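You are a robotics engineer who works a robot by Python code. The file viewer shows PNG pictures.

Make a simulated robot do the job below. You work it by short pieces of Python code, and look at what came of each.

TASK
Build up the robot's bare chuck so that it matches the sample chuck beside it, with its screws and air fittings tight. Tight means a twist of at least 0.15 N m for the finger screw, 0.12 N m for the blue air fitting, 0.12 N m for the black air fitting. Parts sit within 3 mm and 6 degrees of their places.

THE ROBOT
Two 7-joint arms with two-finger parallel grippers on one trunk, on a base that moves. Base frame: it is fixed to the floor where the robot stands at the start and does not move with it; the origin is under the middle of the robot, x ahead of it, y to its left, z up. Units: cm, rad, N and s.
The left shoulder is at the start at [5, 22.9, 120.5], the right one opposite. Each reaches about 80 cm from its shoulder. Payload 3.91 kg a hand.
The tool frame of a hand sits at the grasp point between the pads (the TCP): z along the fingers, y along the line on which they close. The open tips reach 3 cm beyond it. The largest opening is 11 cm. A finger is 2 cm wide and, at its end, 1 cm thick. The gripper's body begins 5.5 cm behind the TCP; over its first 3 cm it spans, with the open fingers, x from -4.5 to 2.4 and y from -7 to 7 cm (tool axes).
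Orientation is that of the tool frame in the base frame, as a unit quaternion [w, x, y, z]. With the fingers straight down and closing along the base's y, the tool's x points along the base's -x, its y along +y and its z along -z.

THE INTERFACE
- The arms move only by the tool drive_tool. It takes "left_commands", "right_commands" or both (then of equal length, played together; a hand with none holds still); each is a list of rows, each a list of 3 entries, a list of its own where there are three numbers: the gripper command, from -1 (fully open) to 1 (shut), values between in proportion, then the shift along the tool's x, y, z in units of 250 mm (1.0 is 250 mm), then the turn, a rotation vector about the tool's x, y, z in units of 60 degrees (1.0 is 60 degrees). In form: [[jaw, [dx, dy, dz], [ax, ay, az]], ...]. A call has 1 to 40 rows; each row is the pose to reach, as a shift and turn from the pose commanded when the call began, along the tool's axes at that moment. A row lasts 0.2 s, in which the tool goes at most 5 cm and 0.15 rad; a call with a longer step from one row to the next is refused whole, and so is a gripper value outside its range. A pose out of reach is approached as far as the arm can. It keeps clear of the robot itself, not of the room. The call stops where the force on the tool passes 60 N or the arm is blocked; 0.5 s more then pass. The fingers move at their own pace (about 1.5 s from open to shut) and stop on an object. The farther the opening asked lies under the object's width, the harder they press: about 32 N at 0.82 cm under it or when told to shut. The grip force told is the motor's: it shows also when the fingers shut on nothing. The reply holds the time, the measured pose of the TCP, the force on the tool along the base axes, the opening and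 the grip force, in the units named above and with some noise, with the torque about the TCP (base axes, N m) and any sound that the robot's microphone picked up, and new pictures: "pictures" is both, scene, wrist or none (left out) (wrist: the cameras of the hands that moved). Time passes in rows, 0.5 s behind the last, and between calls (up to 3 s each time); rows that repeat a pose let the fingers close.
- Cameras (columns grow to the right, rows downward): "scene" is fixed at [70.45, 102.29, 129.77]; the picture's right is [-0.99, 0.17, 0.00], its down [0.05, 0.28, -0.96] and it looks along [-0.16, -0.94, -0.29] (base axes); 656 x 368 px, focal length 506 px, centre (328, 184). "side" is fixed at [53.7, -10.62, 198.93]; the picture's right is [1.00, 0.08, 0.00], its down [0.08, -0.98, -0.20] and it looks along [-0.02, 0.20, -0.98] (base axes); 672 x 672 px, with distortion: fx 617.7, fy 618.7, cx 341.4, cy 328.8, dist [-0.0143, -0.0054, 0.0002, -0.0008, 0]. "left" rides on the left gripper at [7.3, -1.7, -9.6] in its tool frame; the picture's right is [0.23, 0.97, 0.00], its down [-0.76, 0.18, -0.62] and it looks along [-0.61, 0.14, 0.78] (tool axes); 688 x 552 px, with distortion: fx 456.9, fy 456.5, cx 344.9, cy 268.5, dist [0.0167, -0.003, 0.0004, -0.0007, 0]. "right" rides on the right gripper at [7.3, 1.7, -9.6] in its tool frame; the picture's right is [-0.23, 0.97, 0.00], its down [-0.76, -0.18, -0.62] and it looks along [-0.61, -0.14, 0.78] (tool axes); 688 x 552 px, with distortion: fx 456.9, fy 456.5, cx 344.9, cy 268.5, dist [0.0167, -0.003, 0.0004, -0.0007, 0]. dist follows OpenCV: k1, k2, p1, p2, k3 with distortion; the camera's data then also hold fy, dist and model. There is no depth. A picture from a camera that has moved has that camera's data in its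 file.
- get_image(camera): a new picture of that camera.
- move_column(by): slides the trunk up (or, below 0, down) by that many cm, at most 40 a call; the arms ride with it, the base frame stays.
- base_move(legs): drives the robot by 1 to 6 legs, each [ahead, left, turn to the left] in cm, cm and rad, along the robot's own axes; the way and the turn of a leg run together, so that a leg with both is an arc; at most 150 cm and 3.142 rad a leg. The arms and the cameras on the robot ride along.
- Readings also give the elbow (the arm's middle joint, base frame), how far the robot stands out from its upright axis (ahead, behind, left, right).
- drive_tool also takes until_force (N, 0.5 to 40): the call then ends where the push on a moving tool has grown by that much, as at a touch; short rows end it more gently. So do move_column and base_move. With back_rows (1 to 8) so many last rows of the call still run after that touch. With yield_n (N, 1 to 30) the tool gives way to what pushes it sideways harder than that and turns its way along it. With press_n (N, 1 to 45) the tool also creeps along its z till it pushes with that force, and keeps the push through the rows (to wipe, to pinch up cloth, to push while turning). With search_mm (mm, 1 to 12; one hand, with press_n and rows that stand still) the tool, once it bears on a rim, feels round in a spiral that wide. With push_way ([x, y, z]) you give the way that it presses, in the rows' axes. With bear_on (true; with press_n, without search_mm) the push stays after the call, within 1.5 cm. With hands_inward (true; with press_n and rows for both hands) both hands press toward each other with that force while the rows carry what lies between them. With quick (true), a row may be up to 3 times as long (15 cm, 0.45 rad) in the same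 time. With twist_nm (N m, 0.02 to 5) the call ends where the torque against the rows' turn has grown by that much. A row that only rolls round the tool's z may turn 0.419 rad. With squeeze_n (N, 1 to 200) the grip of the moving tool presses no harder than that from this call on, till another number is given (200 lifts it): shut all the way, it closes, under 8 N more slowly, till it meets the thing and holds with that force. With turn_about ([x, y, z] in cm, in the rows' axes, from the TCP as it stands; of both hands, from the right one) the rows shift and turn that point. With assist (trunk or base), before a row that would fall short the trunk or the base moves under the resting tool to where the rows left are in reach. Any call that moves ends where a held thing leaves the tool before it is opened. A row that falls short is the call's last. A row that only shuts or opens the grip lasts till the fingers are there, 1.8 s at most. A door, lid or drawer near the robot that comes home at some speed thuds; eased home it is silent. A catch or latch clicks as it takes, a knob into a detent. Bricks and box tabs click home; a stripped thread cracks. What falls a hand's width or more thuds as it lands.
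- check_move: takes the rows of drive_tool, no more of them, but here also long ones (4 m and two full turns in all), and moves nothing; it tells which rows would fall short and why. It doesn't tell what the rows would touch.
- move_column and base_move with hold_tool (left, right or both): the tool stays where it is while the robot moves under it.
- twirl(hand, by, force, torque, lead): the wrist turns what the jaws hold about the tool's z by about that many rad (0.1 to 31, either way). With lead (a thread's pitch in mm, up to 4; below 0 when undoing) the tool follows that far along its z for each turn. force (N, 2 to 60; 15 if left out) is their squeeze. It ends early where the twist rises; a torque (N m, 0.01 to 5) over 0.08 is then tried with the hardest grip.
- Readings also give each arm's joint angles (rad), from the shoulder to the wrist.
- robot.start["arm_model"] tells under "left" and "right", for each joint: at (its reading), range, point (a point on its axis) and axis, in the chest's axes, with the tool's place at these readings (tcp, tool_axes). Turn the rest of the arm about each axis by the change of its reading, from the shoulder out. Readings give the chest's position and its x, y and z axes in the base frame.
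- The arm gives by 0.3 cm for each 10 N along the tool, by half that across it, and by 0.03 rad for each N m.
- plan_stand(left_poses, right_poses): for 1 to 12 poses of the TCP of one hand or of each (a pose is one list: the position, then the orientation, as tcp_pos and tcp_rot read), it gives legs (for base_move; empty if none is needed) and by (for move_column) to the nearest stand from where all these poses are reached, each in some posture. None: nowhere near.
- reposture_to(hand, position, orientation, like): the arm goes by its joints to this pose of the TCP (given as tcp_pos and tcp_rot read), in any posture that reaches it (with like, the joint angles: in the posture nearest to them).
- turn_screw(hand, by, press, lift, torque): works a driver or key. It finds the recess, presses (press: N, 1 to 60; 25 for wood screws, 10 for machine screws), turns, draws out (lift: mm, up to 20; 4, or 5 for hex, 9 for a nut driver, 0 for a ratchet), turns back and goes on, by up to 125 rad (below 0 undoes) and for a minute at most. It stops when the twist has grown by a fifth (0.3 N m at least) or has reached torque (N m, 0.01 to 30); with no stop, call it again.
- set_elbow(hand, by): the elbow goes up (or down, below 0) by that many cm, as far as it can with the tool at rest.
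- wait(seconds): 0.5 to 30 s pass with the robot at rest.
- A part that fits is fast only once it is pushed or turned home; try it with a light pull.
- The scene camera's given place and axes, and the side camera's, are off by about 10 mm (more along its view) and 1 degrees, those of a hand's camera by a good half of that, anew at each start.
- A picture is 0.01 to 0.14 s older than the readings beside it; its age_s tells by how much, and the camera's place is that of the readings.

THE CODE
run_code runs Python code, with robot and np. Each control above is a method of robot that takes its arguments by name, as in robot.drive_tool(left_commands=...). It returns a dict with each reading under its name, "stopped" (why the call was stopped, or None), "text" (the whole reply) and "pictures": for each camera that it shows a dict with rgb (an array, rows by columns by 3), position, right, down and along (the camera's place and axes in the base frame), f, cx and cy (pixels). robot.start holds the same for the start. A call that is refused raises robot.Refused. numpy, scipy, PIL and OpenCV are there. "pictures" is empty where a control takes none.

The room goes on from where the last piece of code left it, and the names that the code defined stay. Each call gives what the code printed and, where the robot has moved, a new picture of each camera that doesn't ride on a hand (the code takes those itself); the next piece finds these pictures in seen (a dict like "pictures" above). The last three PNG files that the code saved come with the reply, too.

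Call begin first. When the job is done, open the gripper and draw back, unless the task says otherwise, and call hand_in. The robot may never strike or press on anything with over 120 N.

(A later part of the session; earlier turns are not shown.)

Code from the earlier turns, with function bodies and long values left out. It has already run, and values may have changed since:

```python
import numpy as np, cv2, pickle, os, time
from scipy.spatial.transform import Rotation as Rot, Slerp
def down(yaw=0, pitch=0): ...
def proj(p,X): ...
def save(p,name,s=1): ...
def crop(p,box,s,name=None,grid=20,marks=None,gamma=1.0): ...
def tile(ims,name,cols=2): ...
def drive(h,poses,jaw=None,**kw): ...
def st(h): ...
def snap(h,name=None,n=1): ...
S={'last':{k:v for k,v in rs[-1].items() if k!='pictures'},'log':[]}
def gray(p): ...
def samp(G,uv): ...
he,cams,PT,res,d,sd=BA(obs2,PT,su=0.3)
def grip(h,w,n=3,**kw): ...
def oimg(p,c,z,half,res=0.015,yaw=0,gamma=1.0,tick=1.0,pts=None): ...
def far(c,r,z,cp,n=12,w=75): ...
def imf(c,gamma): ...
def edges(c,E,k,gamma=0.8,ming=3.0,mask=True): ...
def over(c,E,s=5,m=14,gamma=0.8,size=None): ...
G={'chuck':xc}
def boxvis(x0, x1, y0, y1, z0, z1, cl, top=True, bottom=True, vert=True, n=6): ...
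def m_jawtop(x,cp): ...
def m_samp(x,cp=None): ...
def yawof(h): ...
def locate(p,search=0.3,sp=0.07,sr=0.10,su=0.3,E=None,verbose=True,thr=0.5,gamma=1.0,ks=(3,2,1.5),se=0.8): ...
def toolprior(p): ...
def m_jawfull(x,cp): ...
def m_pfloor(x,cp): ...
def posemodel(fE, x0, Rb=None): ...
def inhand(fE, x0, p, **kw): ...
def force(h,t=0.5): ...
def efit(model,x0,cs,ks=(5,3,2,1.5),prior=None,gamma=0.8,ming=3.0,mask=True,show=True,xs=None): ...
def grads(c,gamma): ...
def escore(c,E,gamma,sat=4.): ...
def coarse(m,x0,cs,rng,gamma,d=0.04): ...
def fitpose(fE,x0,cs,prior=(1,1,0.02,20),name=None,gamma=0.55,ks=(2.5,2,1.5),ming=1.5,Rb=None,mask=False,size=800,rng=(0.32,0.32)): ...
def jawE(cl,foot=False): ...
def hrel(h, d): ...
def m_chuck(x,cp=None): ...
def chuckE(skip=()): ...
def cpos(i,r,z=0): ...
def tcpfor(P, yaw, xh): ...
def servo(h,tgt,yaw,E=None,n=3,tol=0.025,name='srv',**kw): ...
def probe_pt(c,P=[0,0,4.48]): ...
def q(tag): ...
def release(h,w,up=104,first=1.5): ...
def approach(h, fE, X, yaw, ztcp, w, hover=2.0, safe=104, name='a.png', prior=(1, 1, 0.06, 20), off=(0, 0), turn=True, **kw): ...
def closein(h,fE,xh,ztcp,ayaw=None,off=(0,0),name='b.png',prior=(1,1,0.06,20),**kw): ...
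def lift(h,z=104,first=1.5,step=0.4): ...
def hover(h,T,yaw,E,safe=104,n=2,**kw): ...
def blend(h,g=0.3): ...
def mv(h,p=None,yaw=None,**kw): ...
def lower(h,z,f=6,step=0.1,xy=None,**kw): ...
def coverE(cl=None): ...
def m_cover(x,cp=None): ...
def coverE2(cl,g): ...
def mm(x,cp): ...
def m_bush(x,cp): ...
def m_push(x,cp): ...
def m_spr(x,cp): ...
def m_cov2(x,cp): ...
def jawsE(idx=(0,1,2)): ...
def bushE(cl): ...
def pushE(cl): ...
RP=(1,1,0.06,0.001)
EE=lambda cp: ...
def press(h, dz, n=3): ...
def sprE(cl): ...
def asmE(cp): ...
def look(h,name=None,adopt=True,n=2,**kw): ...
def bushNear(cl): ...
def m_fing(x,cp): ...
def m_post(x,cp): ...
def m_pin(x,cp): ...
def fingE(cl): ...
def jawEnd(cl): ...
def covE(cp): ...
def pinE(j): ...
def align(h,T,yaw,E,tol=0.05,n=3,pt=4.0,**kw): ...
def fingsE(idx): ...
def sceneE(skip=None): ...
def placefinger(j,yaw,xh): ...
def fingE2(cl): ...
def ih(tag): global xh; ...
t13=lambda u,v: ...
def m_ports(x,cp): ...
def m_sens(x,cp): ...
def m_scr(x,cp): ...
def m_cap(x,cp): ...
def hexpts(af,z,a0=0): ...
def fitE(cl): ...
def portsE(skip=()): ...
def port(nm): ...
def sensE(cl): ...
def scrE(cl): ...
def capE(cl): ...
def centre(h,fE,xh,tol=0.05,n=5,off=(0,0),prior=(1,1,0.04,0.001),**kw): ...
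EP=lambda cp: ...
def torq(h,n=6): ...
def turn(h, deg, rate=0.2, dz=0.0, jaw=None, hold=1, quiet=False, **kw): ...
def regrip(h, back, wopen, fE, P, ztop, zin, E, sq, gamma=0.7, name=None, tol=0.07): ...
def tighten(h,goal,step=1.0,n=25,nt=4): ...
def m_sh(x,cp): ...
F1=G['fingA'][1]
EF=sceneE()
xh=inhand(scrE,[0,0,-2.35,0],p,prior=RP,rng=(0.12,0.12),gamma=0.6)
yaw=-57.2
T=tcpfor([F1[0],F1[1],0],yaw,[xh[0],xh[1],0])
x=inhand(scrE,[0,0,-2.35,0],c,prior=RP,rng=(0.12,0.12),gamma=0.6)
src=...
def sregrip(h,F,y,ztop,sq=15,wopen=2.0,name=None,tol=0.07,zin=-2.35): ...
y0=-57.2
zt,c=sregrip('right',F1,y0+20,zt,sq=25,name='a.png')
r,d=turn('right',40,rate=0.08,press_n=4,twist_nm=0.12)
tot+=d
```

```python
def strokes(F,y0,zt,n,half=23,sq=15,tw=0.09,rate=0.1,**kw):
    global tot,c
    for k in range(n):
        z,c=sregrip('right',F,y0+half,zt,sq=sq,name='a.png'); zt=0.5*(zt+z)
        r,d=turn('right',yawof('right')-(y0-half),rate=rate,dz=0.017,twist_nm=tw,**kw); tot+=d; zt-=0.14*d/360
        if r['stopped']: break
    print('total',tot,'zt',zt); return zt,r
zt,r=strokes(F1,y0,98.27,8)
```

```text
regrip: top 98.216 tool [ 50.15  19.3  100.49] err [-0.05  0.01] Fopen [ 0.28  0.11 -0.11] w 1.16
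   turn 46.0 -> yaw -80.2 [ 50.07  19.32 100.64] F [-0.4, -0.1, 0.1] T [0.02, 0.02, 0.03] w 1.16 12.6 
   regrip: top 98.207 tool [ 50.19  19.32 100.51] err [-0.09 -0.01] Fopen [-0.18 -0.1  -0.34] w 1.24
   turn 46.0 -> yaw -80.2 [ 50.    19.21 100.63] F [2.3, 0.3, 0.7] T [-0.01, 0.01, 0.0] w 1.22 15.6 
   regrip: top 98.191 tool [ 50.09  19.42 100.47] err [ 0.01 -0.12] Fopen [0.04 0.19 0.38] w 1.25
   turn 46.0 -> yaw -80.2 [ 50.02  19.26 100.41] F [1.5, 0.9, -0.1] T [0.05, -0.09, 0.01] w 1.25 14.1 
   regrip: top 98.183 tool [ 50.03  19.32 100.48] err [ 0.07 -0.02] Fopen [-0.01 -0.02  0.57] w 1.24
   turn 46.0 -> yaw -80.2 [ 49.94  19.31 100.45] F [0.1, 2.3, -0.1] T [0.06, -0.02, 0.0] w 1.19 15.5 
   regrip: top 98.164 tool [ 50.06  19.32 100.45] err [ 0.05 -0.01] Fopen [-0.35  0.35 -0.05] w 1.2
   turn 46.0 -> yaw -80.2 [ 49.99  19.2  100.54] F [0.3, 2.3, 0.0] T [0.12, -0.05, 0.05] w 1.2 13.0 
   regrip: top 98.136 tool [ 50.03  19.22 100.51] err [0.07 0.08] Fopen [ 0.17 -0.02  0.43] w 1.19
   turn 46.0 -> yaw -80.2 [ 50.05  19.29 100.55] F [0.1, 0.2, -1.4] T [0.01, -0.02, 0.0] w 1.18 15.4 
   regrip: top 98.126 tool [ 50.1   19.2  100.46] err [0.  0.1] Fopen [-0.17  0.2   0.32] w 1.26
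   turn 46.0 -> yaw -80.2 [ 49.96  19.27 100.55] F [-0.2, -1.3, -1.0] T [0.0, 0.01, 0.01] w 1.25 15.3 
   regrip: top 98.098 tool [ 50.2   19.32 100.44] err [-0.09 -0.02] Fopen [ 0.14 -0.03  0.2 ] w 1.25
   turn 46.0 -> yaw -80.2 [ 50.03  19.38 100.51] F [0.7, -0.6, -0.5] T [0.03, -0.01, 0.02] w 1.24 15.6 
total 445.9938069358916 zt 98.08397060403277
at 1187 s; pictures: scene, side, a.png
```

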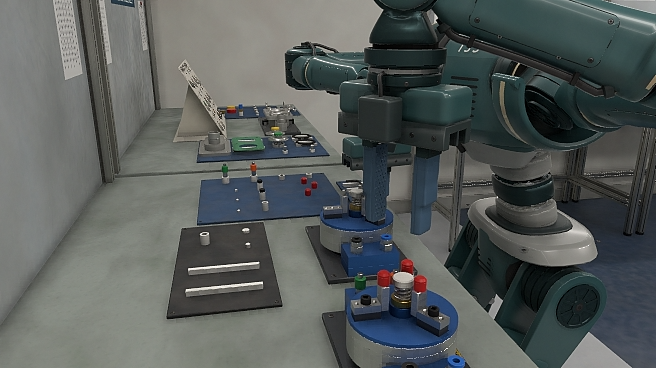

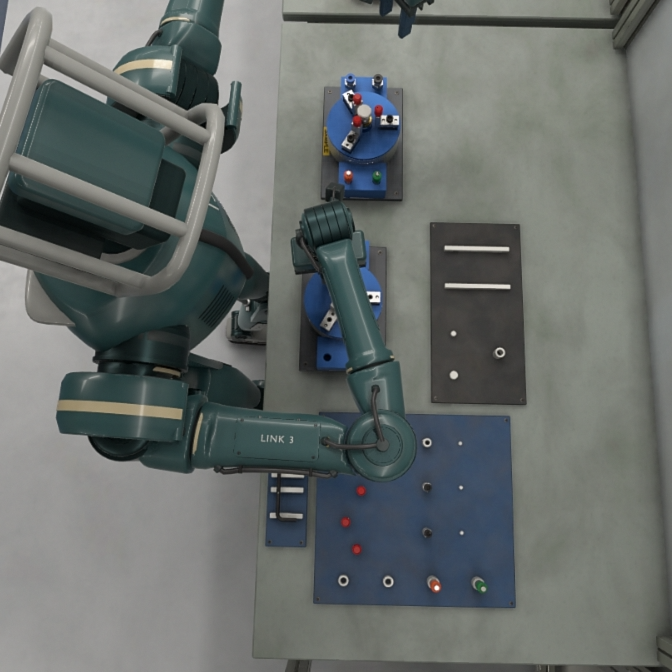

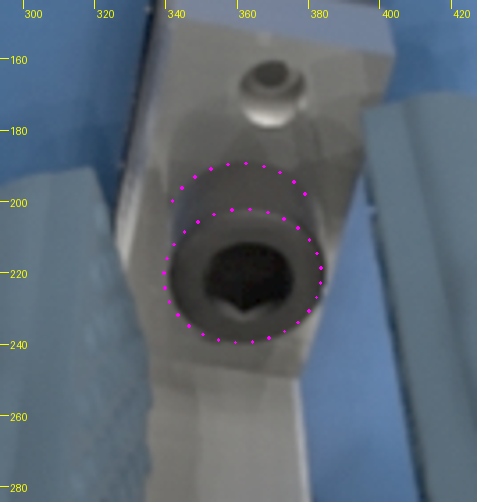

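```python
zt,r=strokes(F1,y0,zt,18,rate=0.08)
print(torq('right',4))
```

```text
regrip: top 98.086 tool [ 50.09  19.35 100.47] err [ 0.01 -0.04] Fopen [-0.11 -0.33 -0.01] w 1.2
   turn 46.0 -> yaw -80.2 [ 50.07  19.37 100.5 ] F [-0.5, 0.5, 1.0] T [0.0, -0.03, 0.01] w 1.2 13.3 
   regrip: top 98.071 tool [ 50.08  19.29 100.39] err [0.02 0.01] Fopen [ 0.05  0.15 -0.07] w 1.21
   turn 46.0 -> yaw -80.2 [ 49.99  19.35 100.4 ] F [0.2, 0.3, -0.2] T [0.0, -0.03, -0.03] w 1.2 16.0 
   regrip: top 98.041 tool [ 50.1   19.34 100.37] err [ 0.   -0.04] Fopen [-0.12 -0.15 -0.03] w 1.26
   turn 46.0 -> yaw -80.2 [ 50.    19.29 100.48] F [0.6, 0.2, -0.5] T [0.04, -0.01, -0.01] w 1.26 14.6 
   regrip: top 98.050 tool [ 50.09  19.28 100.33] err [0.01 0.03] Fopen [-0.44  0.15 -0.12] w 1.25
   turn 45.9 -> yaw -80.2 [ 50.11  19.28 100.4 ] F [0.2, 0.1, 0.1] T [0.0, 0.02, -0.01] w 1.24 15.4 
   regrip: top 98.156 tool [ 50.16  19.2  100.29] err [-0.05  0.1 ] Fopen [0.14 0.   0.34] w 1.18
   turn 46.0 -> yaw -80.2 [ 50.03  19.29 100.49] F [0.2, 0.3, 0.5] T [-0.03, 0.03, 0.01] w 1.18 13.0 
   regrip: top 98.002 tool [ 50.14  19.39 100.4 ] err [-0.03 -0.09] Fopen [ 0.18  0.18 -0.02] w 1.2
   turn 46.0 -> yaw -80.2 [ 49.98  19.27 100.47] F [0.8, 1.0, -0.1] T [0.0, 0.03, -0.01] w 1.2 13.2 
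   regrip: top 97.954 tool [ 50.2   19.27 100.35] err [-0.1   0.04] Fopen [ 0.35 -0.25  0.02] w 1.25
   turn 46.0 -> yaw -80.2 [ 50.05  19.27 100.48] F [0.7, 1.9, 0.5] T [0.09, -0.11, -0.01] w 1.24 15.6 
   regrip: top 97.978 tool [ 49.99  19.35 100.52] err [ 0.11 -0.05] Fopen [ 0.44 -0.5   0.3 ] w 1.24
   turn 46.0 -> yaw -80.2 [ 50.09  19.27 100.34] F [0.0, -0.3, -1.4] T [0.05, 0.0, 0.01] w 1.24 13.4 
   regrip: top 97.932 tool [ 50.12  19.27 100.25] err [-0.01  0.04] Fopen [-0.12  0.25  0.21] w 1.19
   turn 46.0 -> yaw -80.2 [ 50.09  19.28 100.32] F [-0.1, -0.5, -0.7] T [-0.01, -0.01, 0.01] w 1.19 13.1 
   regrip: top 97.927 tool [ 50.13  19.31 100.23] err [-0.03 -0.  ] Fopen [-0.06  0.08  0.17] w 1.21
   turn 46.1 -> yaw -80.2 [ 50.08  19.31 100.3 ] F [-0.2, -0.7, -0.3] T [0.02, 0.01, 0.02] w 1.21 12.8 
   regrip: top 97.904 tool [ 50.09  19.21 100.22] err [0.02 0.09] Fopen [ 0.04  0.21 -0.01] w 1.23
   turn 46.0 -> yaw -80.2 [ 50.03  19.28 100.29] F [0.4, 0.0, 0.6] T [-0.02, 0.02, 0.0] w 1.22 15.9 
   regrip: top 97.909 tool [ 50.06  19.35 100.27] err [ 0.04 -0.04] Fopen [ 0.2  -0.08 -0.25] w 1.26
   turn 46.0 -> yaw -80.2 [ 50.14  19.5  100.31] F [-0.4, 0.7, -0.2] T [0.0, -0.01, -0.02] w 1.26 15.4 
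   regrip: top 97.881 tool [ 50.13  19.36 100.23] err [-0.02 -0.05] Fopen [0.02 0.18 0.16] w 1.23
   turn 46.0 -> yaw -80.2 [ 50.08  19.33 100.23] F [1.2, 0.1, 0.3] T [0.0, 0.04, 0.0] w 1.22 15.6 
   regrip: top 97.851 tool [ 50.12  19.32 100.22] err [-0.02 -0.02] Fopen [-0.11  0.02  0.01] w 1.23
   turn 46.0 -> yaw -80.2 [ 50.12  19.26 100.24] F [-0.3, -0.4, -0.6] T [0.0, -0.04, 0.02] w 1.23 12.9 
   regrip: top 97.849 tool [ 50.11  19.29 100.13] err [-0.    0.01] Fopen [ 0.25 -0.09  0.09] w 1.21
   turn 46.0 -> yaw -80.2 [ 50.06  19.4  100.23] F [0.7, -0.4, 0.3] T [0.01, -0.02, 0.03] w 1.17 15.5 
   regrip: top 97.849 tool [ 50.09  19.31 100.26] err [ 0.02 -0.01] Fopen [ 0.14 -0.06  0.22] w 1.26
   turn 46.0 -> yaw -80.2 [ 49.97  19.38 100.38] F [1.0, -0.1, 0.1] T [0.04, 0.01, 0.01] w 1.26 14.4 
   regrip: top 97.834 tool [ 50.09  19.32 100.24] err [ 0.01 -0.01] Fopen [-0.01  0.44 -0.02] w 1.24
   turn 46.0 -> yaw -80.2 [ 50.06  19.43 100.36] F [0.6, 0.2, -0.7] T [-0.01, -0.01, 0.02] w 1.22 15.1 
   regrip: top 97.813 tool [ 50.11  19.23 100.14] err [-0.    0.08] Fopen [-0.35 -0.03 -0.13] w 1.18
   turn 46.0 -> yaw -80.2 [ 49.98  19.32 100.25] F [-0.1, 2.4, 0.4] T [0.07, -0.01, 0.04] w 1.18 13.2 
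total 1273.957675208873 zt 97.79303361062502
[0.065 0.023 0.013]
at 1324 s; pictures: scene, side, a.png
```

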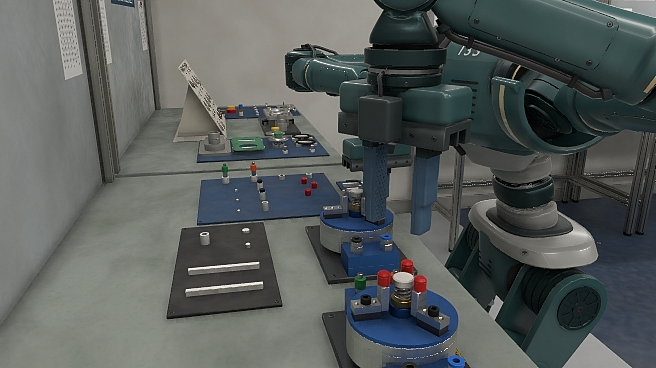

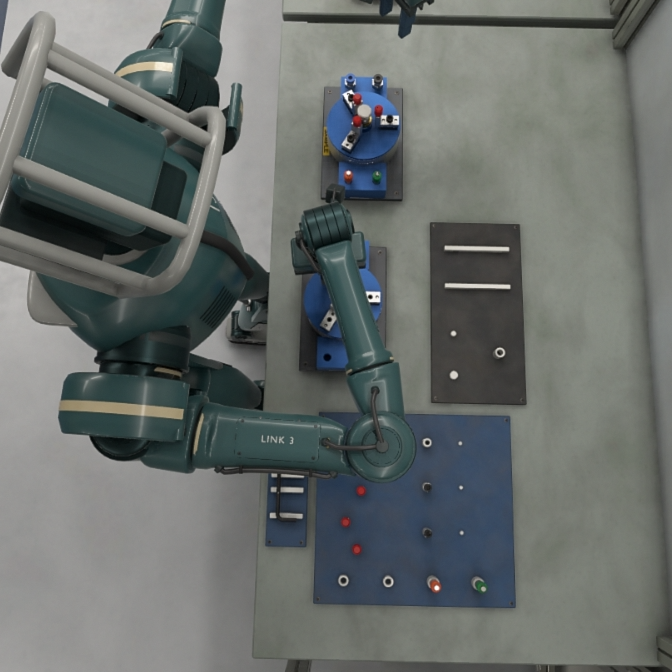

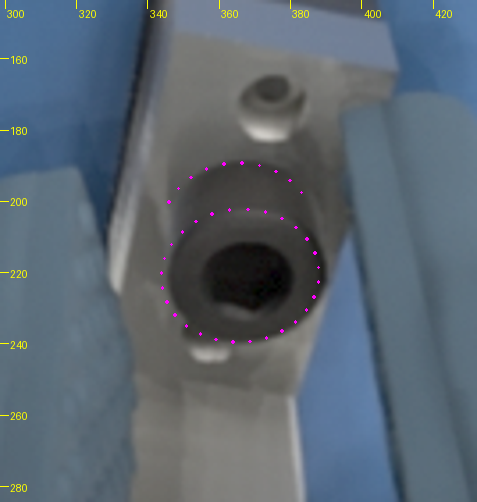

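```python
zt,r=strokes(F1,y0,zt,6,rate=0.05)
print(torq('right',4))
```

```text
regrip: top 97.792 tool [ 50.09  19.39 100.11] err [ 0.01 -0.08] Fopen [0.22 0.01 0.34] w 1.21
   turn 46.0 -> yaw -80.2 [ 49.98  19.39 100.22] F [-0.3, 0.2, -0.9] T [0.02, -0.02, 0.02] w 1.2 15.7 
   regrip: top 97.762 tool [ 50.13  19.29 100.22] err [-0.03  0.01] Fopen [ 0.01 -0.11 -0.15] w 1.3
   turn 46.0 -> yaw -80.2 [ 50.12  19.28 100.36] F [0.2, 0.5, 3.1] T [0.01, 0.01, 0.01] w 1.3 14.2 
   regrip: top 97.770 tool [ 50.08  19.23 100.18] err [0.02 0.08] Fopen [-0.52  0.19 -0.12] w 1.25
   turn 46.0 -> yaw -80.2 [ 50.1   19.36 100.23] F [1.4, 0.2, 2.9] T [0.0, -0.02, 0.0] w 1.2 14.3 
   regrip: top 97.740 tool [ 50.09  19.3  100.14] err [0.01 0.01] Fopen [ 0.38 -0.06  0.  ] w 1.25
   turn 30.8 -> yaw -65.0 [ 50.09  19.5  100.34] F [-0.8, -0.3, -0.8] T [0.0, 0.0, -0.02] w 1.25 16.0 stopped in row 13 (right hand): the torque grew by the amount asked; the commanded pose is now the measured one
total 1442.7283226514344 zt 97.72907993271626
[ 0.005 -0.013  0.013]
at 1365 s; pictures: scene, side, a.png
```

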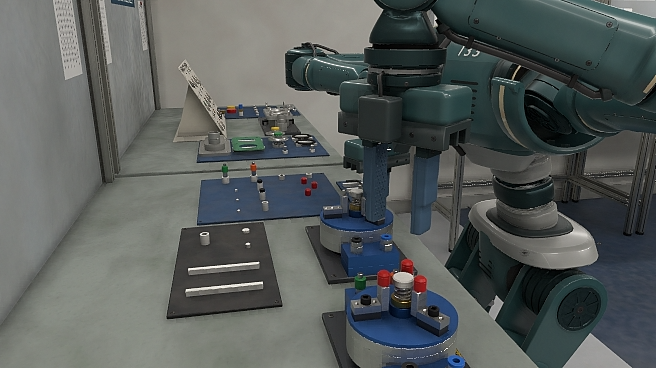

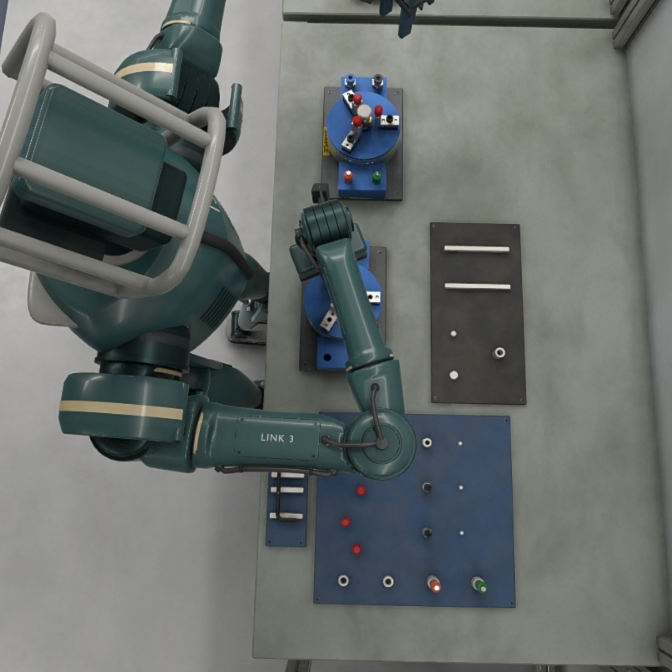

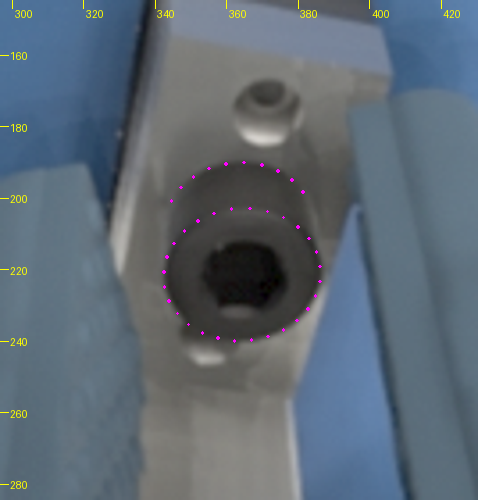

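```python
z,c=sregrip('right',F1,y0+20,97.76,sq=200,name='a.png')
t0=torq('right',8); print('t0',t0); st('right')
p0=snap('right','t0',4)
out=tighten('right',0.235,step=1.5,n=24,nt=5)
p1=snap('right','t1',4)
tile([crop(q,(330,180,400,260),7,gamma=0.45) for q in(p0,p1)],'b.png')
```

```text
regrip: top 97.756 tool [ 50.1   19.4  100.19] err [ 0.01 -0.1 ] Fopen [-0.25  0.23 -0.31] w 1.08
t0 [ 0.005  0.025 -0.012]
right cmd [ 50.1   19.3  100.19] meas [ 49.98  19.37 100.42] dR [-0.11 -0.33  0.  ] F [-0.02, 0.24, 1.59] T [-0.04, 0.05, -0.01] w 1.07 g 32.3 q [1.57, 0.08, -1.59, 2.02, -1.58, 1.55, -0.55] cz 120.16
   yaw -38.7 q7 -0.529 Tz 0.008 F [0.02, 0.13, 3.52] w 1.07 32.2
   yaw -40.2 q7 -0.499 Tz 0.000 F [-0.11, -0.32, 2.52] w 1.07 31.5
   yaw -41.7 q7 -0.478 Tz -0.006 F [-0.02, 0.33, 2.83] w 1.07 31.9
   yaw -43.2 q7 -0.450 Tz 0.024 F [-0.04, -0.21, 2.52] w 1.07 32.0
   yaw -44.7 q7 -0.422 Tz 0.032 F [-0.01, 0.22, 2.6] w 1.07 32.6
   yaw -46.2 q7 -0.400 Tz 0.026 F [-0.43, 0.02, 3.06] w 1.07 31.9
   yaw -47.7 q7 -0.374 Tz 0.022 F [0.15, -0.12, 2.52] w 1.07 32.3
   yaw -49.2 q7 -0.351 Tz 0.046 F [-1.85, 0.28, 2.67] w 1.07 31.8
   yaw -50.7 q7 -0.323 Tz 0.046 F [0.29, -0.27, 2.96] w 1.07 32.0
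   yaw -52.2 q7 -0.302 Tz 0.030 F [-1.97, 0.51, 2.76] w 1.07 32.2
   yaw -53.7 q7 -0.278 Tz 0.034 F [-1.98, 0.4, 3.2] w 1.07 32.5
   yaw -55.2 q7 -0.241 Tz 0.042 F [0.38, 0.31, 3.14] w 1.07 31.7
   yaw -56.7 q7 -0.211 Tz 0.036 F [0.34, -0.14, 3.1] w 1.07 32.1
   yaw -58.2 q7 -0.185 Tz 0.044 F [0.22, -0.56, 5.65] w 1.07 32.2
   yaw -59.7 q7 -0.166 Tz 0.056 F [0.32, -0.52, 5.04] w 1.07 31.2
   yaw -61.2 q7 -0.140 Tz 0.040 F [0.09, 0.09, 2.74] w 1.07 32.5
   yaw -62.7 q7 -0.110 Tz 0.032 F [0.31, 0.26, 2.55] w 1.07 32.1
   yaw -64.2 q7 -0.082 Tz 0.036 F [-0.11, 0.54, 2.91] w 1.07 31.8
   yaw -65.7 q7 -0.056 Tz 0.034 F [0.55, 0.16, 2.74] w 1.07 31.5
   yaw -67.2 q7 -0.030 Tz 0.024 F [0.16, -0.16, 3.01] w 1.07 32.0
   yaw -68.7 q7 -0.005 Tz 0.024 F [-0.17, -0.39, 5.44] w 1.07 31.5
   yaw -70.2 q7 0.019 Tz 0.034 F [0.04, -0.05, 2.9] w 1.07 32.6
   yaw -71.7 q7 0.045 Tz 0.056 F [0.31, 0.54, 3.09] w 1.07 31.5
   yaw -73.2 q7 0.072 Tz 0.040 F [0.36, 0.14, 3.28] w 1.07 32.0
at 1452 s; pictures: scene, side, a.png, b.png
```

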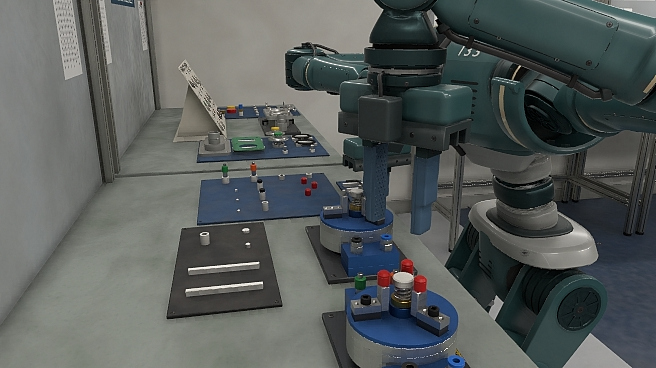

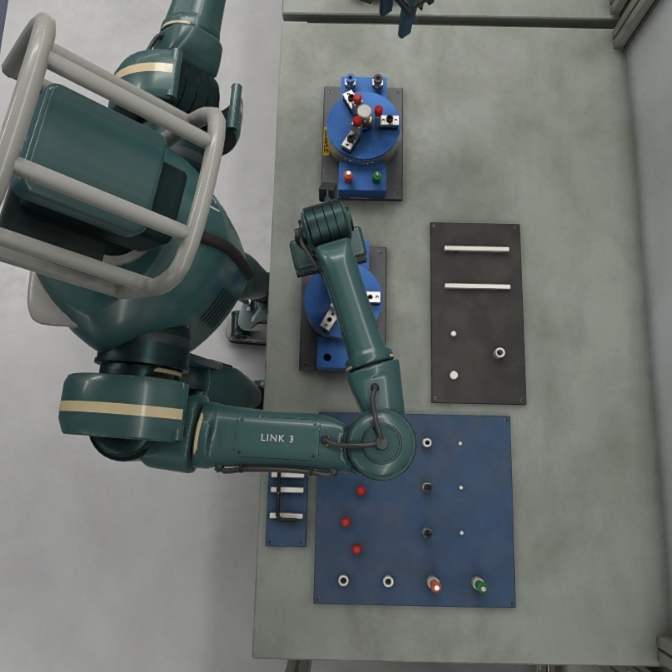

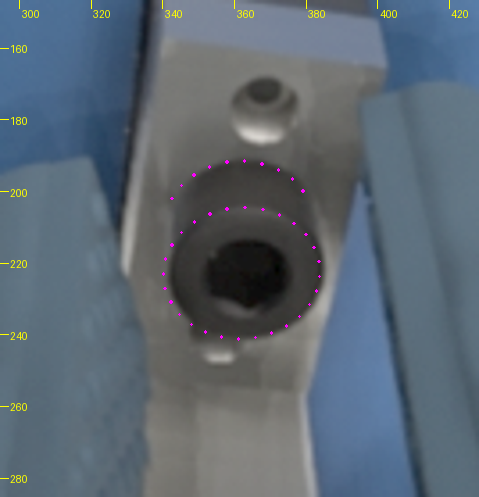

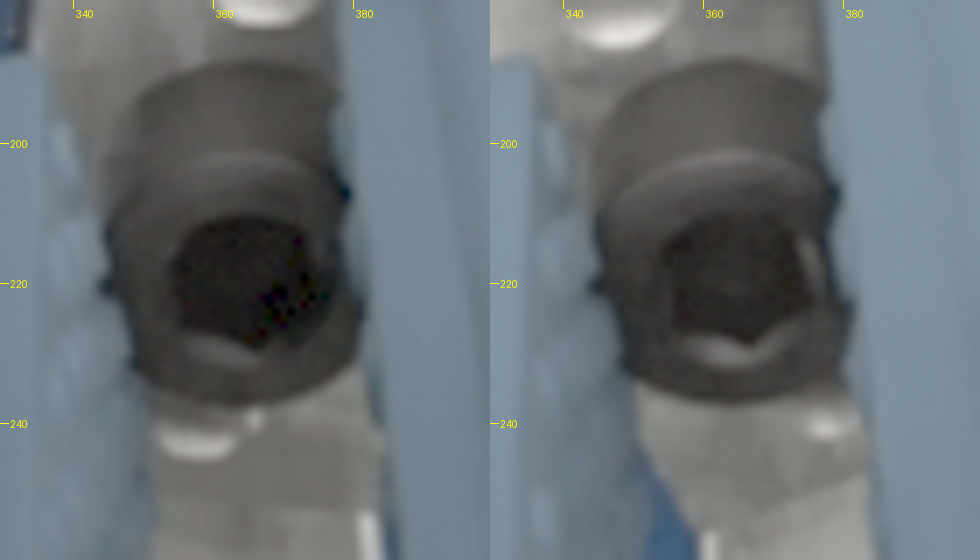

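```python
def hexang(cam,C,z,gamma=0.5,rs=np.arange(0.26,0.40,0.01),show=None):
    # socket hexagon: angle (deg, mod 60) of a corner in the frame of cam
    G_=cv2.GaussianBlur((255*(gray(cam)/255.)**gamma).astype(np.float32),(0,0),0.5)
    best=None
    t=np.linspace(-0.4,0.4,7)
    for a in np.arange(0,60,1.0):
        an=np.radians(a+30+60*np.arange(6)); N=np.c_[np.cos(an),np.sin(an)]; Tn=np.c_[-np.sin(an),np.cos(an)]
        for dx in(-0.04,-0.02,0,0.02,0.04):
          for dy in(-0.04,-0.02,0,0.02,0.04):
            for r in(0.3,0.32,0.34,0.36):
                B=(N[:,None,:]*r+Tn[:,None,:]*t[None,:,None]*r*1.155).reshape(-1,2)+[C[0]+dx,C[1]+dy]; Nn=np.repeat(N,7,0)
                o=samp(G_,proj(cam,np.c_[B+0.035*Nn,np.full(42,z)])); i=samp(G_,proj(cam,np.c_[B-0.035*Nn,np.full(42,z)]))
                s=np.mean(o-i)
                if best is None or s>best[0]: best=(s,a,r,dx,dy)
    return best
ims=[]
for q in(c,locate(p0,E=EF,gamma=0.7,ks=(2,1.5)),locate(p1,E=EF,gamma=0.7,ks=(2,1.5))):
    x=fitpose(scrE,[F1[0],F1[1],97.76,0],[q],prior=(0.3,0.3,0.001,0.001),gamma=0.6,rng=(0.12,0.12))
    print(q['tool'][0],hexang(q,x,97.76)); ims.append(oimg(q,x,97.76,0.9,res=0.005,gamma=0.45))
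tile(ims,'a.png',3)
```

```text
loc ['Kfl', 'Pnr', 'Tnl'] [2.5, 0.9, 2.0] edges 79 med 0.32 tool [ 50.093  19.376 100.336] -cmd [-0.01   0.072  0.15 ] dR [-0.17 -0.1   0.03]
   loc []  edges 110 med 0.29 tool [ 50.101  19.405 100.431] -cmd [-0.002  0.1    0.246] dR [-0.1  -0.27  0.23]
   fit [50.141, 19.343, 97.76, -0.0] n 38 med 0.19 in 0.92
[ 50.095  19.403 100.19 ] (np.float32(30.292429), np.float64(16.0), 0.32, 0, 0.02)
   fit [50.14, 19.347, 97.76, -0.0] n 31 med 0.25 in 0.71
[ 50.093  19.376 100.336] (np.float32(20.97842), np.float64(23.0), 0.3, 0, 0.02)
   fit [50.13, 19.305, 97.76, -0.0] n 31 med 0.37 in 0.77
[ 50.101  19.405 100.431] (np.float32(20.884392), np.float64(48.0), 0.3, 0.02, 0)
at 1452 s; pictures: a.png
```

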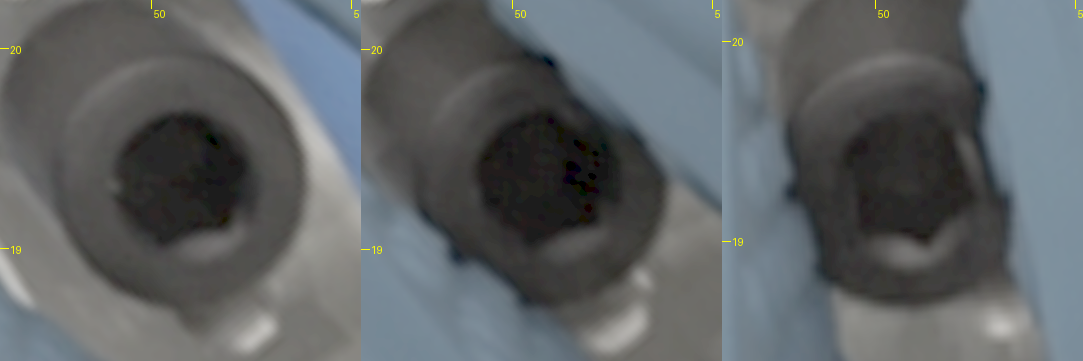

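```python
tot+=36
for k in range(4):
    z,c=sregrip('right',F1,y0+23,97.75,sq=22,name='a.png')
    x=fitpose(scrE,[F1[0],F1[1],97.76,0],[c],prior=(0.3,0.3,0.001,0.001),gamma=0.6,rng=(0.12,0.12)); print('   hex',hexang(c,x,97.76))
    r,d=turn('right',46,rate=0.04,twist_nm=0.1); tot+=d; print(tot,torq('right',4))
    if r['stopped']: break
```

```text
regrip: top 97.771 tool [ 50.1   19.36 100.15] err [ 0.   -0.06] Fopen [-0.02 -0.19  0.27] w 1.22
   fit [50.147, 19.345, 97.76, 0.0] n 37 med 0.14 in 0.84
   hex (np.float32(35.52496), np.float64(43.0), 0.3, 0, 0)
   turn 46.0 -> yaw -80.2 [ 50.08  19.39 100.27] F [1.0, 3.0, 0.0] T [0.08, -0.02, 0.06] w 1.19 18.9 
1524.7283226514344 [ 0.06  -0.003  0.045]
   regrip: top 97.772 tool [ 50.07  19.28 100.22] err [0.03 0.03] Fopen [ 0.18 -0.13  0.48] w 1.21
   fit [50.14, 19.343, 97.76, 0.0] n 38 med 0.14 in 0.87
   hex (np.float32(31.037498), np.float64(43.0), 0.3, 0, 0.02)
   turn 46.0 -> yaw -80.2 [ 50.06  19.32 100.33] F [0.2, -2.7, -0.1] T [-0.06, -0.02, 0.05] w 1.16 18.7 
1570.7283226514344 [-0.018  0.02   0.028]
   regrip: top 97.750 tool [ 50.12  19.29 100.25] err [-0.02  0.01] Fopen [ 0.13  0.2  -0.18] w 1.23
   fit [50.147, 19.357, 97.76, -0.0] n 37 med 0.17 in 0.81
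   hex (np.float32(30.959438), np.float64(44.0), 0.3, 0, 0)
   turn 1.4 -> yaw -35.6 [ 50.1   19.33 100.32] F [-0.5, -0.4, -0.7] T [-0.01, 0.01, -0.01] w 1.23 20.9 stopped in row 3 (right hand): the torque grew by the amount asked; the commanded pose is now the measured one
1572.1731173396581 [0.015 0.005 0.005]
at 1484 s; pictures: scene, side, a.png
```

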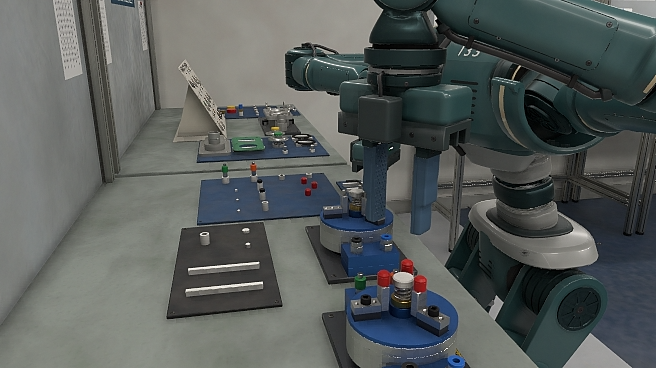

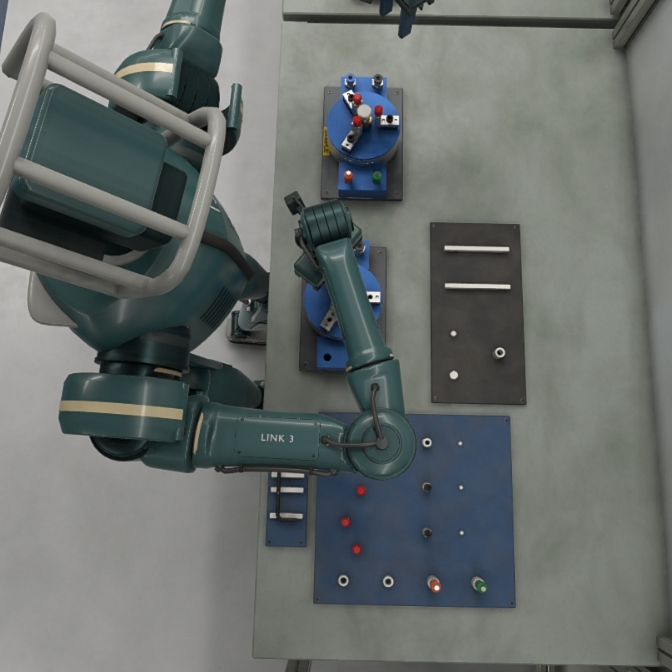

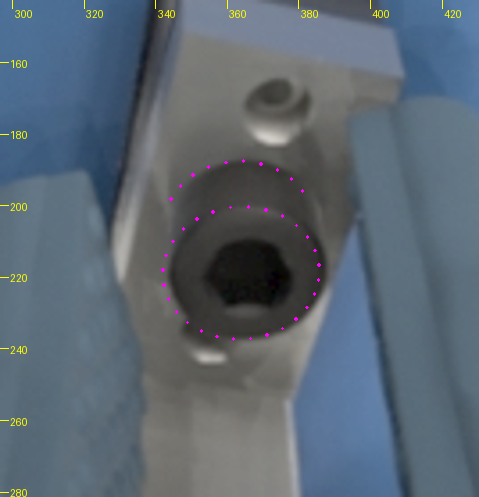

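```python
grip('right',1.7,2,squeeze_n=200)
mv('right',[F1[0],F1[1],100.5],y0+18,step=0.2,chk=False); force('right')
c,e=align('right',[F1[0]+0.03,F1[1]+0.03,100.5],y0+18,EF,tol=0.05,pt=2.6)
r=lower('right',99.7,f=2.5,step=0.04)
c=look('right','srv',E=EF,gamma=0.7,ks=(2,1.5),adopt=False); crop(c,(290,120,450,300),4,'a.png',gamma=0.6)
st('right')
```

```text
align [ 0.047 -0.011 -0.026] [-0.11 -0.14  0.12] 3
  STOP: stopped in row 15 (right hand): the force on the tool changed by as much as was asked; the commanded pose now lies on the row's line, as far along as the tool got
   lower: meas [ 50.07  19.32 100.04] F [-0.1, 0.8, 0.6] [ 0.36 -0.05  0.35] T [0.05, -0.02, 0.01] w 1.74
   loc ['Kfl', 'Pnr', 'Tnl'] [0.2, 0.6, 2.2] edges 59 med 0.62 tool [50.082 19.289 99.955] -cmd [-0.01  -0.042 -0.085] dR [-0.21 -0.03 -0.03]
right cmd [ 50.09  19.33 100.04] meas [ 50.07  19.32 100.04] dR [-0.1  -0.01 -0.03] F [0.36, -0.05, 0.35] T [0.05, -0.02, 0.01] w 1.74 g 0.1 q [1.56, 0.08, -1.6, 2.01, -1.59, 1.56, -0.52] cz 120.16
at 1490 s; pictures: scene, side, a.png
```

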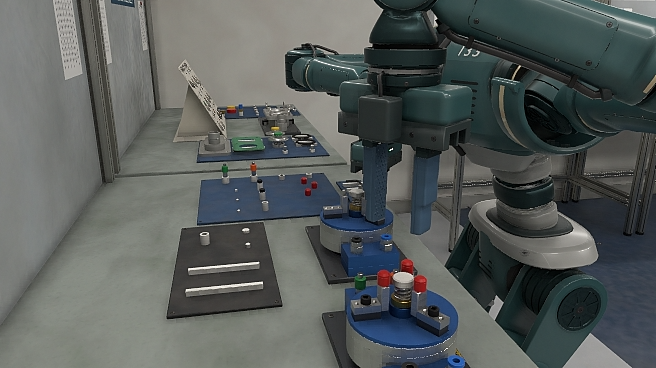

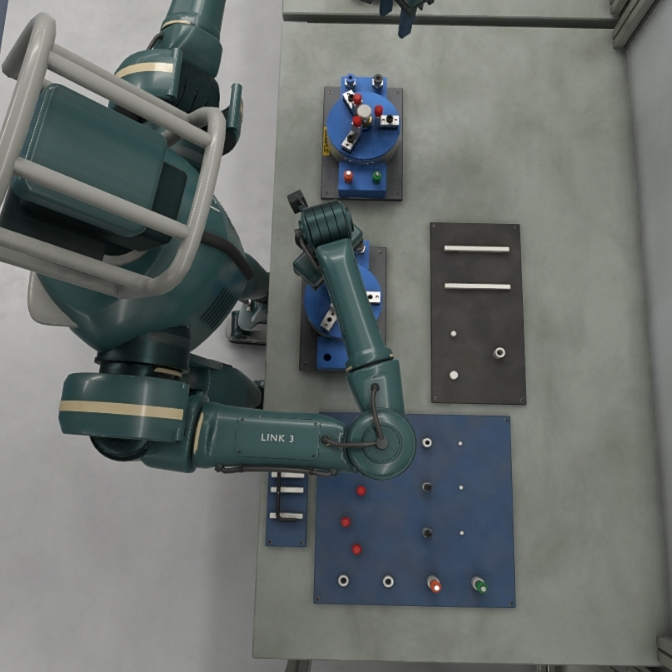

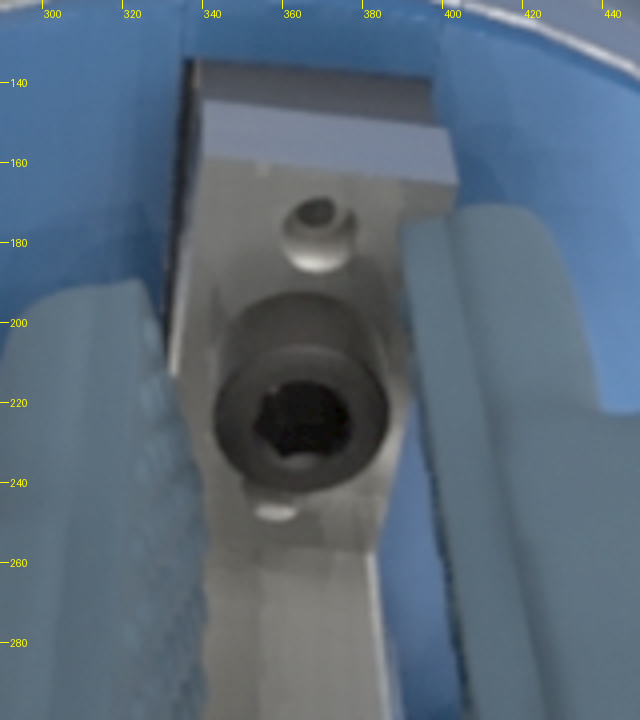

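```python
grip('right',0,3,squeeze_n=200); print(force('right')); st('right')
p0=snap('right','t0',4)
out=tighten('right',0.235,step=3,n=10,nt=4)
p1=snap('right','t1',4)
ims=[]
for q in(locate(p0,E=EF,gamma=0.7,ks=(2,1.5)),locate(p1,E=EF,gamma=0.7,ks=(2,1.5))):
    x=fitpose(scrE,[F1[0],F1[1],97.76,0],[q],prior=(0.3,0.3,0.001,0.001),gamma=0.6,rng=(0.12,0.12))
    print(q['tool'][0],hexang(q,x,97.76)); ims.append(oimg(q,x,97.76,0.9,res=0.005,gamma=0.45))
tile(ims,'a.png',2)
```

```text
[-0.4  -0.27  0.38]
right cmd [ 50.09  19.33 100.04] meas [ 50.07  19.32 100.04] dR [-0.1  -0.01 -0.03] F [-0.4, -0.27, 0.38] T [0.0, 0.01, 0.02] w 1.22 g 32.7 q [1.56, 0.08, -1.6, 2.01, -1.59, 1.56, -0.52] cz 120.16
   yaw -42.1 q7 -0.471 Tz 0.033 F [-0.16, 0.29, -0.01] w 1.22 32.3
   yaw -45.1 q7 -0.417 Tz 0.065 F [0.0, 0.17, -0.05] w 1.22 32.1
   yaw -48.1 q7 -0.363 Tz 0.040 F [0.05, 0.53, 0.52] w 1.22 32.4
   yaw -51.1 q7 -0.309 Tz 0.062 F [-0.53, -0.19, 0.01] w 1.22 32.0
   yaw -54.1 q7 -0.258 Tz 0.038 F [-0.12, -0.05, -0.28] w 1.22 32.1
   yaw -57.1 q7 -0.211 Tz 0.048 F [-0.22, 0.97, 0.01] w 1.22 32.1
   yaw -60.1 q7 -0.152 Tz 0.005 F [-0.02, -0.01, -0.1] w 1.21 31.7
   yaw -63.1 q7 -0.105 Tz 0.013 F [0.18, -0.1, -0.19] w 1.21 31.8
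   yaw -66.1 q7 -0.054 Tz 0.028 F [0.19, 0.35, -0.05] w 1.16 32.1
   yaw -69.1 q7 0.005 Tz 0.043 F [-0.32, -0.36, 0.15] w 1.15 32.3
   loc ['Kfl', 'Pnr', 'Tnl'] [0.3, 0.6, 2.1] edges 59 med 0.53 tool [50.089 19.299 99.962] -cmd [-0.004 -0.033 -0.078] dR [-0.21 -0.02 -0.04]
   loc []  edges 106 med 0.31 tool [ 50.095  19.401 100.131] -cmd [0.003 0.069 0.091] dR [-0.09 -0.13 -0.11]
   fit [50.088, 19.318, 97.76, -0.0] n 36 med 0.22 in 0.78
[50.089 19.299 99.962] (np.float32(24.10383), np.float64(42.0), 0.3, 0, 0.02)
   fit [50.132, 19.323, 97.76, -0.0] n 35 med 0.29 in 0.83
[ 50.095  19.401 100.131] (np.float32(18.298164), np.float64(40.0), 0.32, 0, 0.02)
at 1520 s; pictures: scene, side, a.png
```

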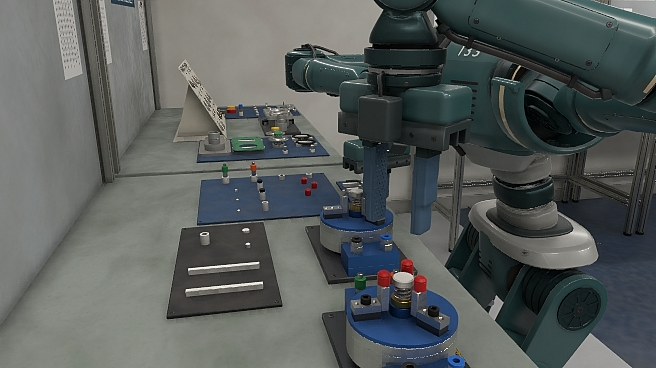

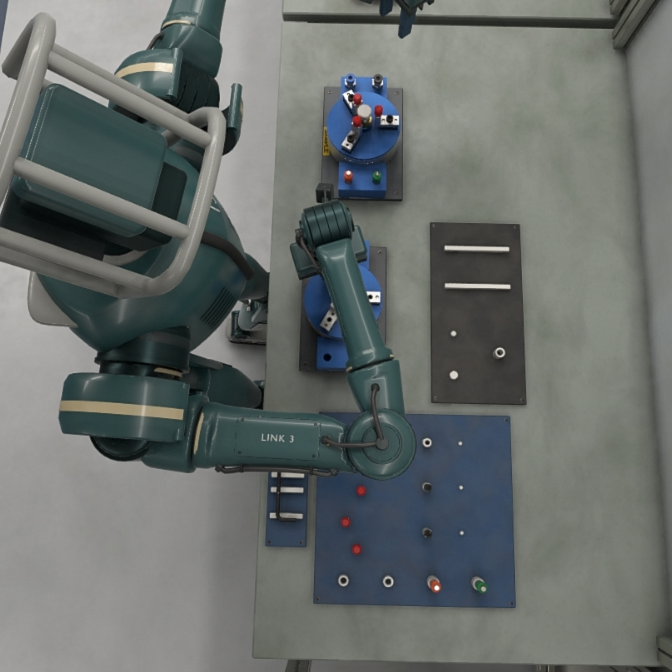

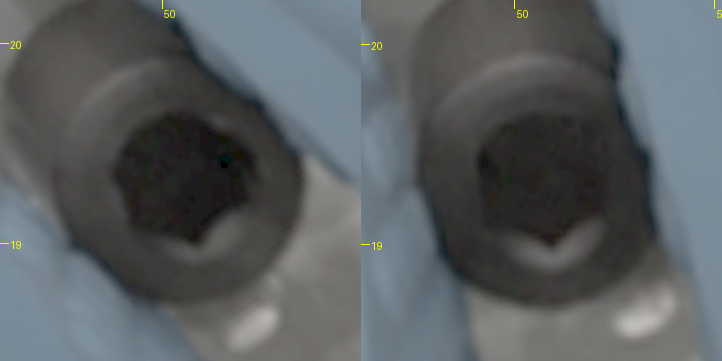

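```python
release('right',2.2,up=107,first=3.2)
c=look('right','sc1',E=EF,gamma=0.7,ks=(2,1.5),adopt=False); crop(c,(220,20,520,260),2.5,'a.png',gamma=0.7)
print({k:v for k,v in PT.items() if k[0]=='K'}); print([k for k in G])
mv('right',[50,-5,108],-70,step=3,hold=0,w=6)
mv('right',[47.5,-17,100],-90,step=3); force('right')
c=look('right','K1',adopt=False); save(c,'b.png')
```

```text
loc ['Hs2'] [0.3] edges 136 med 0.40 tool [ 50.067  19.394 106.948] -cmd [-0.025  0.062 -0.052] dR [-0.02 -0.1  -0.17]
{'Kfl': array([47.529, -9.672, 88.644]), 'Kfr': array([ 48.328, -26.064,  88.66 ]), 'Knl': array([42.123, -9.936, 88.627]), 'Knr': array([ 42.914, -26.33 ,  88.637])}
['chuck', 'cover', 'jaws', 'coverg', 'bush', 'push', 'spring', 'cov2', 'bushA', 'pushA', 'FI', 'fingA', 'ports', 'XS', 'tp']
Traceback (most recent call last):
  File "code120", line 5, in <module>
    mv('right',[47.5,-17,100],-90,step=3); force('right')
    ~~^^^^^^^^^^^^^^^^^^^^^^^^^^^^^^^^^^^
RuntimeError: right hand would fall short: row 2, 3, 4, 5, 6, 7, 8 (row 2: joint 4 at its end (1 is at the shoulder); short by 0.5 cm and 0.017 rad; the last pose is in reach with the trunk moved by -10.0 cm; with assist the robot looks for a place from which the rows are in reach)
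at 1527 s; pictures: scene, side, a.png
```

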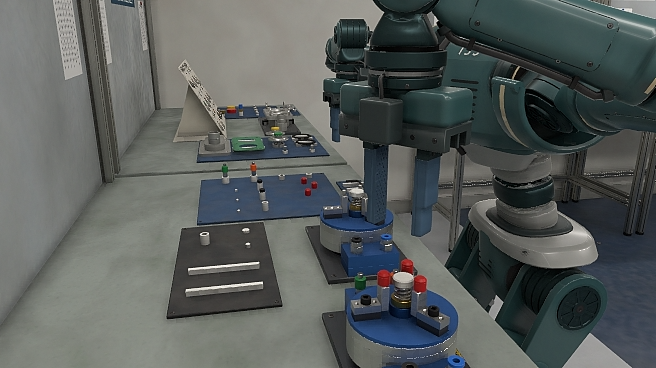

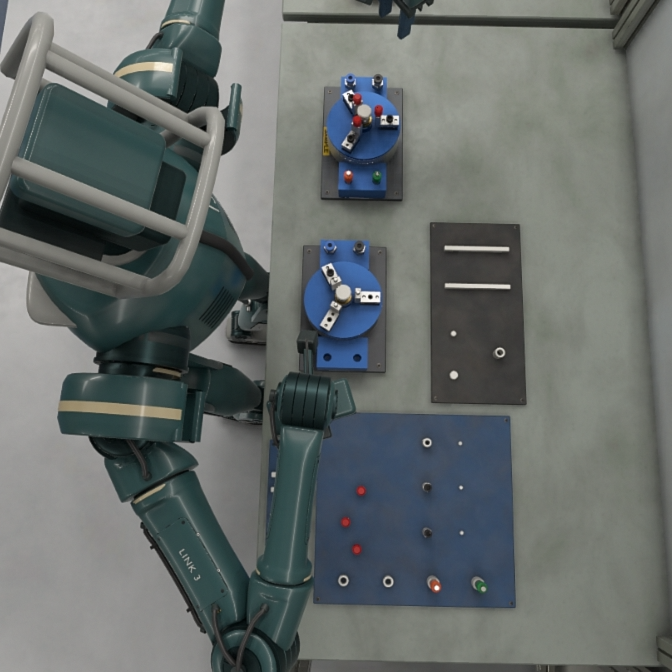

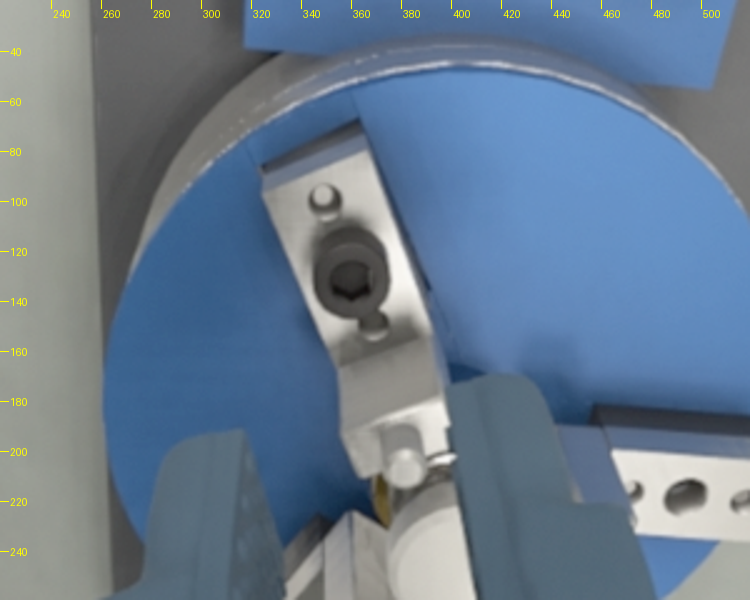

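```python
force('right'); c=look('right','K1',adopt=False,n=4); 
mv('right',[56,-10,101],-150,step=3); force('right')
c2=look('right','K2',adopt=False,n=4)
mv('right',[56,-20,101],-180,step=3); force('right')
c3=look('right','K3',adopt=False,n=4)
B=np.array([[x,y,z] for x in(42,48.5) for y in(-11,-25) for z in(88.6,91.5)])
ims=[]
for q in(c,c2,c3):
    uv=proj(q,B); lo=np.maximum(uv.min(0)-10,0); hi=np.minimum(uv.max(0)+10,[688,552]); ims.append(crop(q,(*lo,*hi),900/max(hi-lo),gamma=0.6))
for im,n in zip(ims,'abc'): im.save(n+'.png')
```

```text
loc ['Kfl', 'Kfr', 'Knl', 'Tnl'] [0.2, 0.4, 0.2, 0.1]  tool [ 49.958  -4.927 108.038] -cmd [-0.048  0.04   0.026] dR [ 0.03 -0.08  0.15]
   loc ['Kfl', 'Knl', 'Pnr', 'Tnl'] [0.2, 0.3, 0.3, 0.7]  tool [ 55.932 -10.032 101.154] -cmd [-0.065 -0.044  0.118] dR [ 0.03 -0.05  0.09]
   loc ['Pnr', 'Tnl'] [0.2, 0.3]  tool [ 55.948 -20.101 101.156] -cmd [-0.034 -0.086  0.087] dR [0.01 0.04 0.  ]
at 1534 s; pictures: scene, side, a.png, b.png, c.png
```

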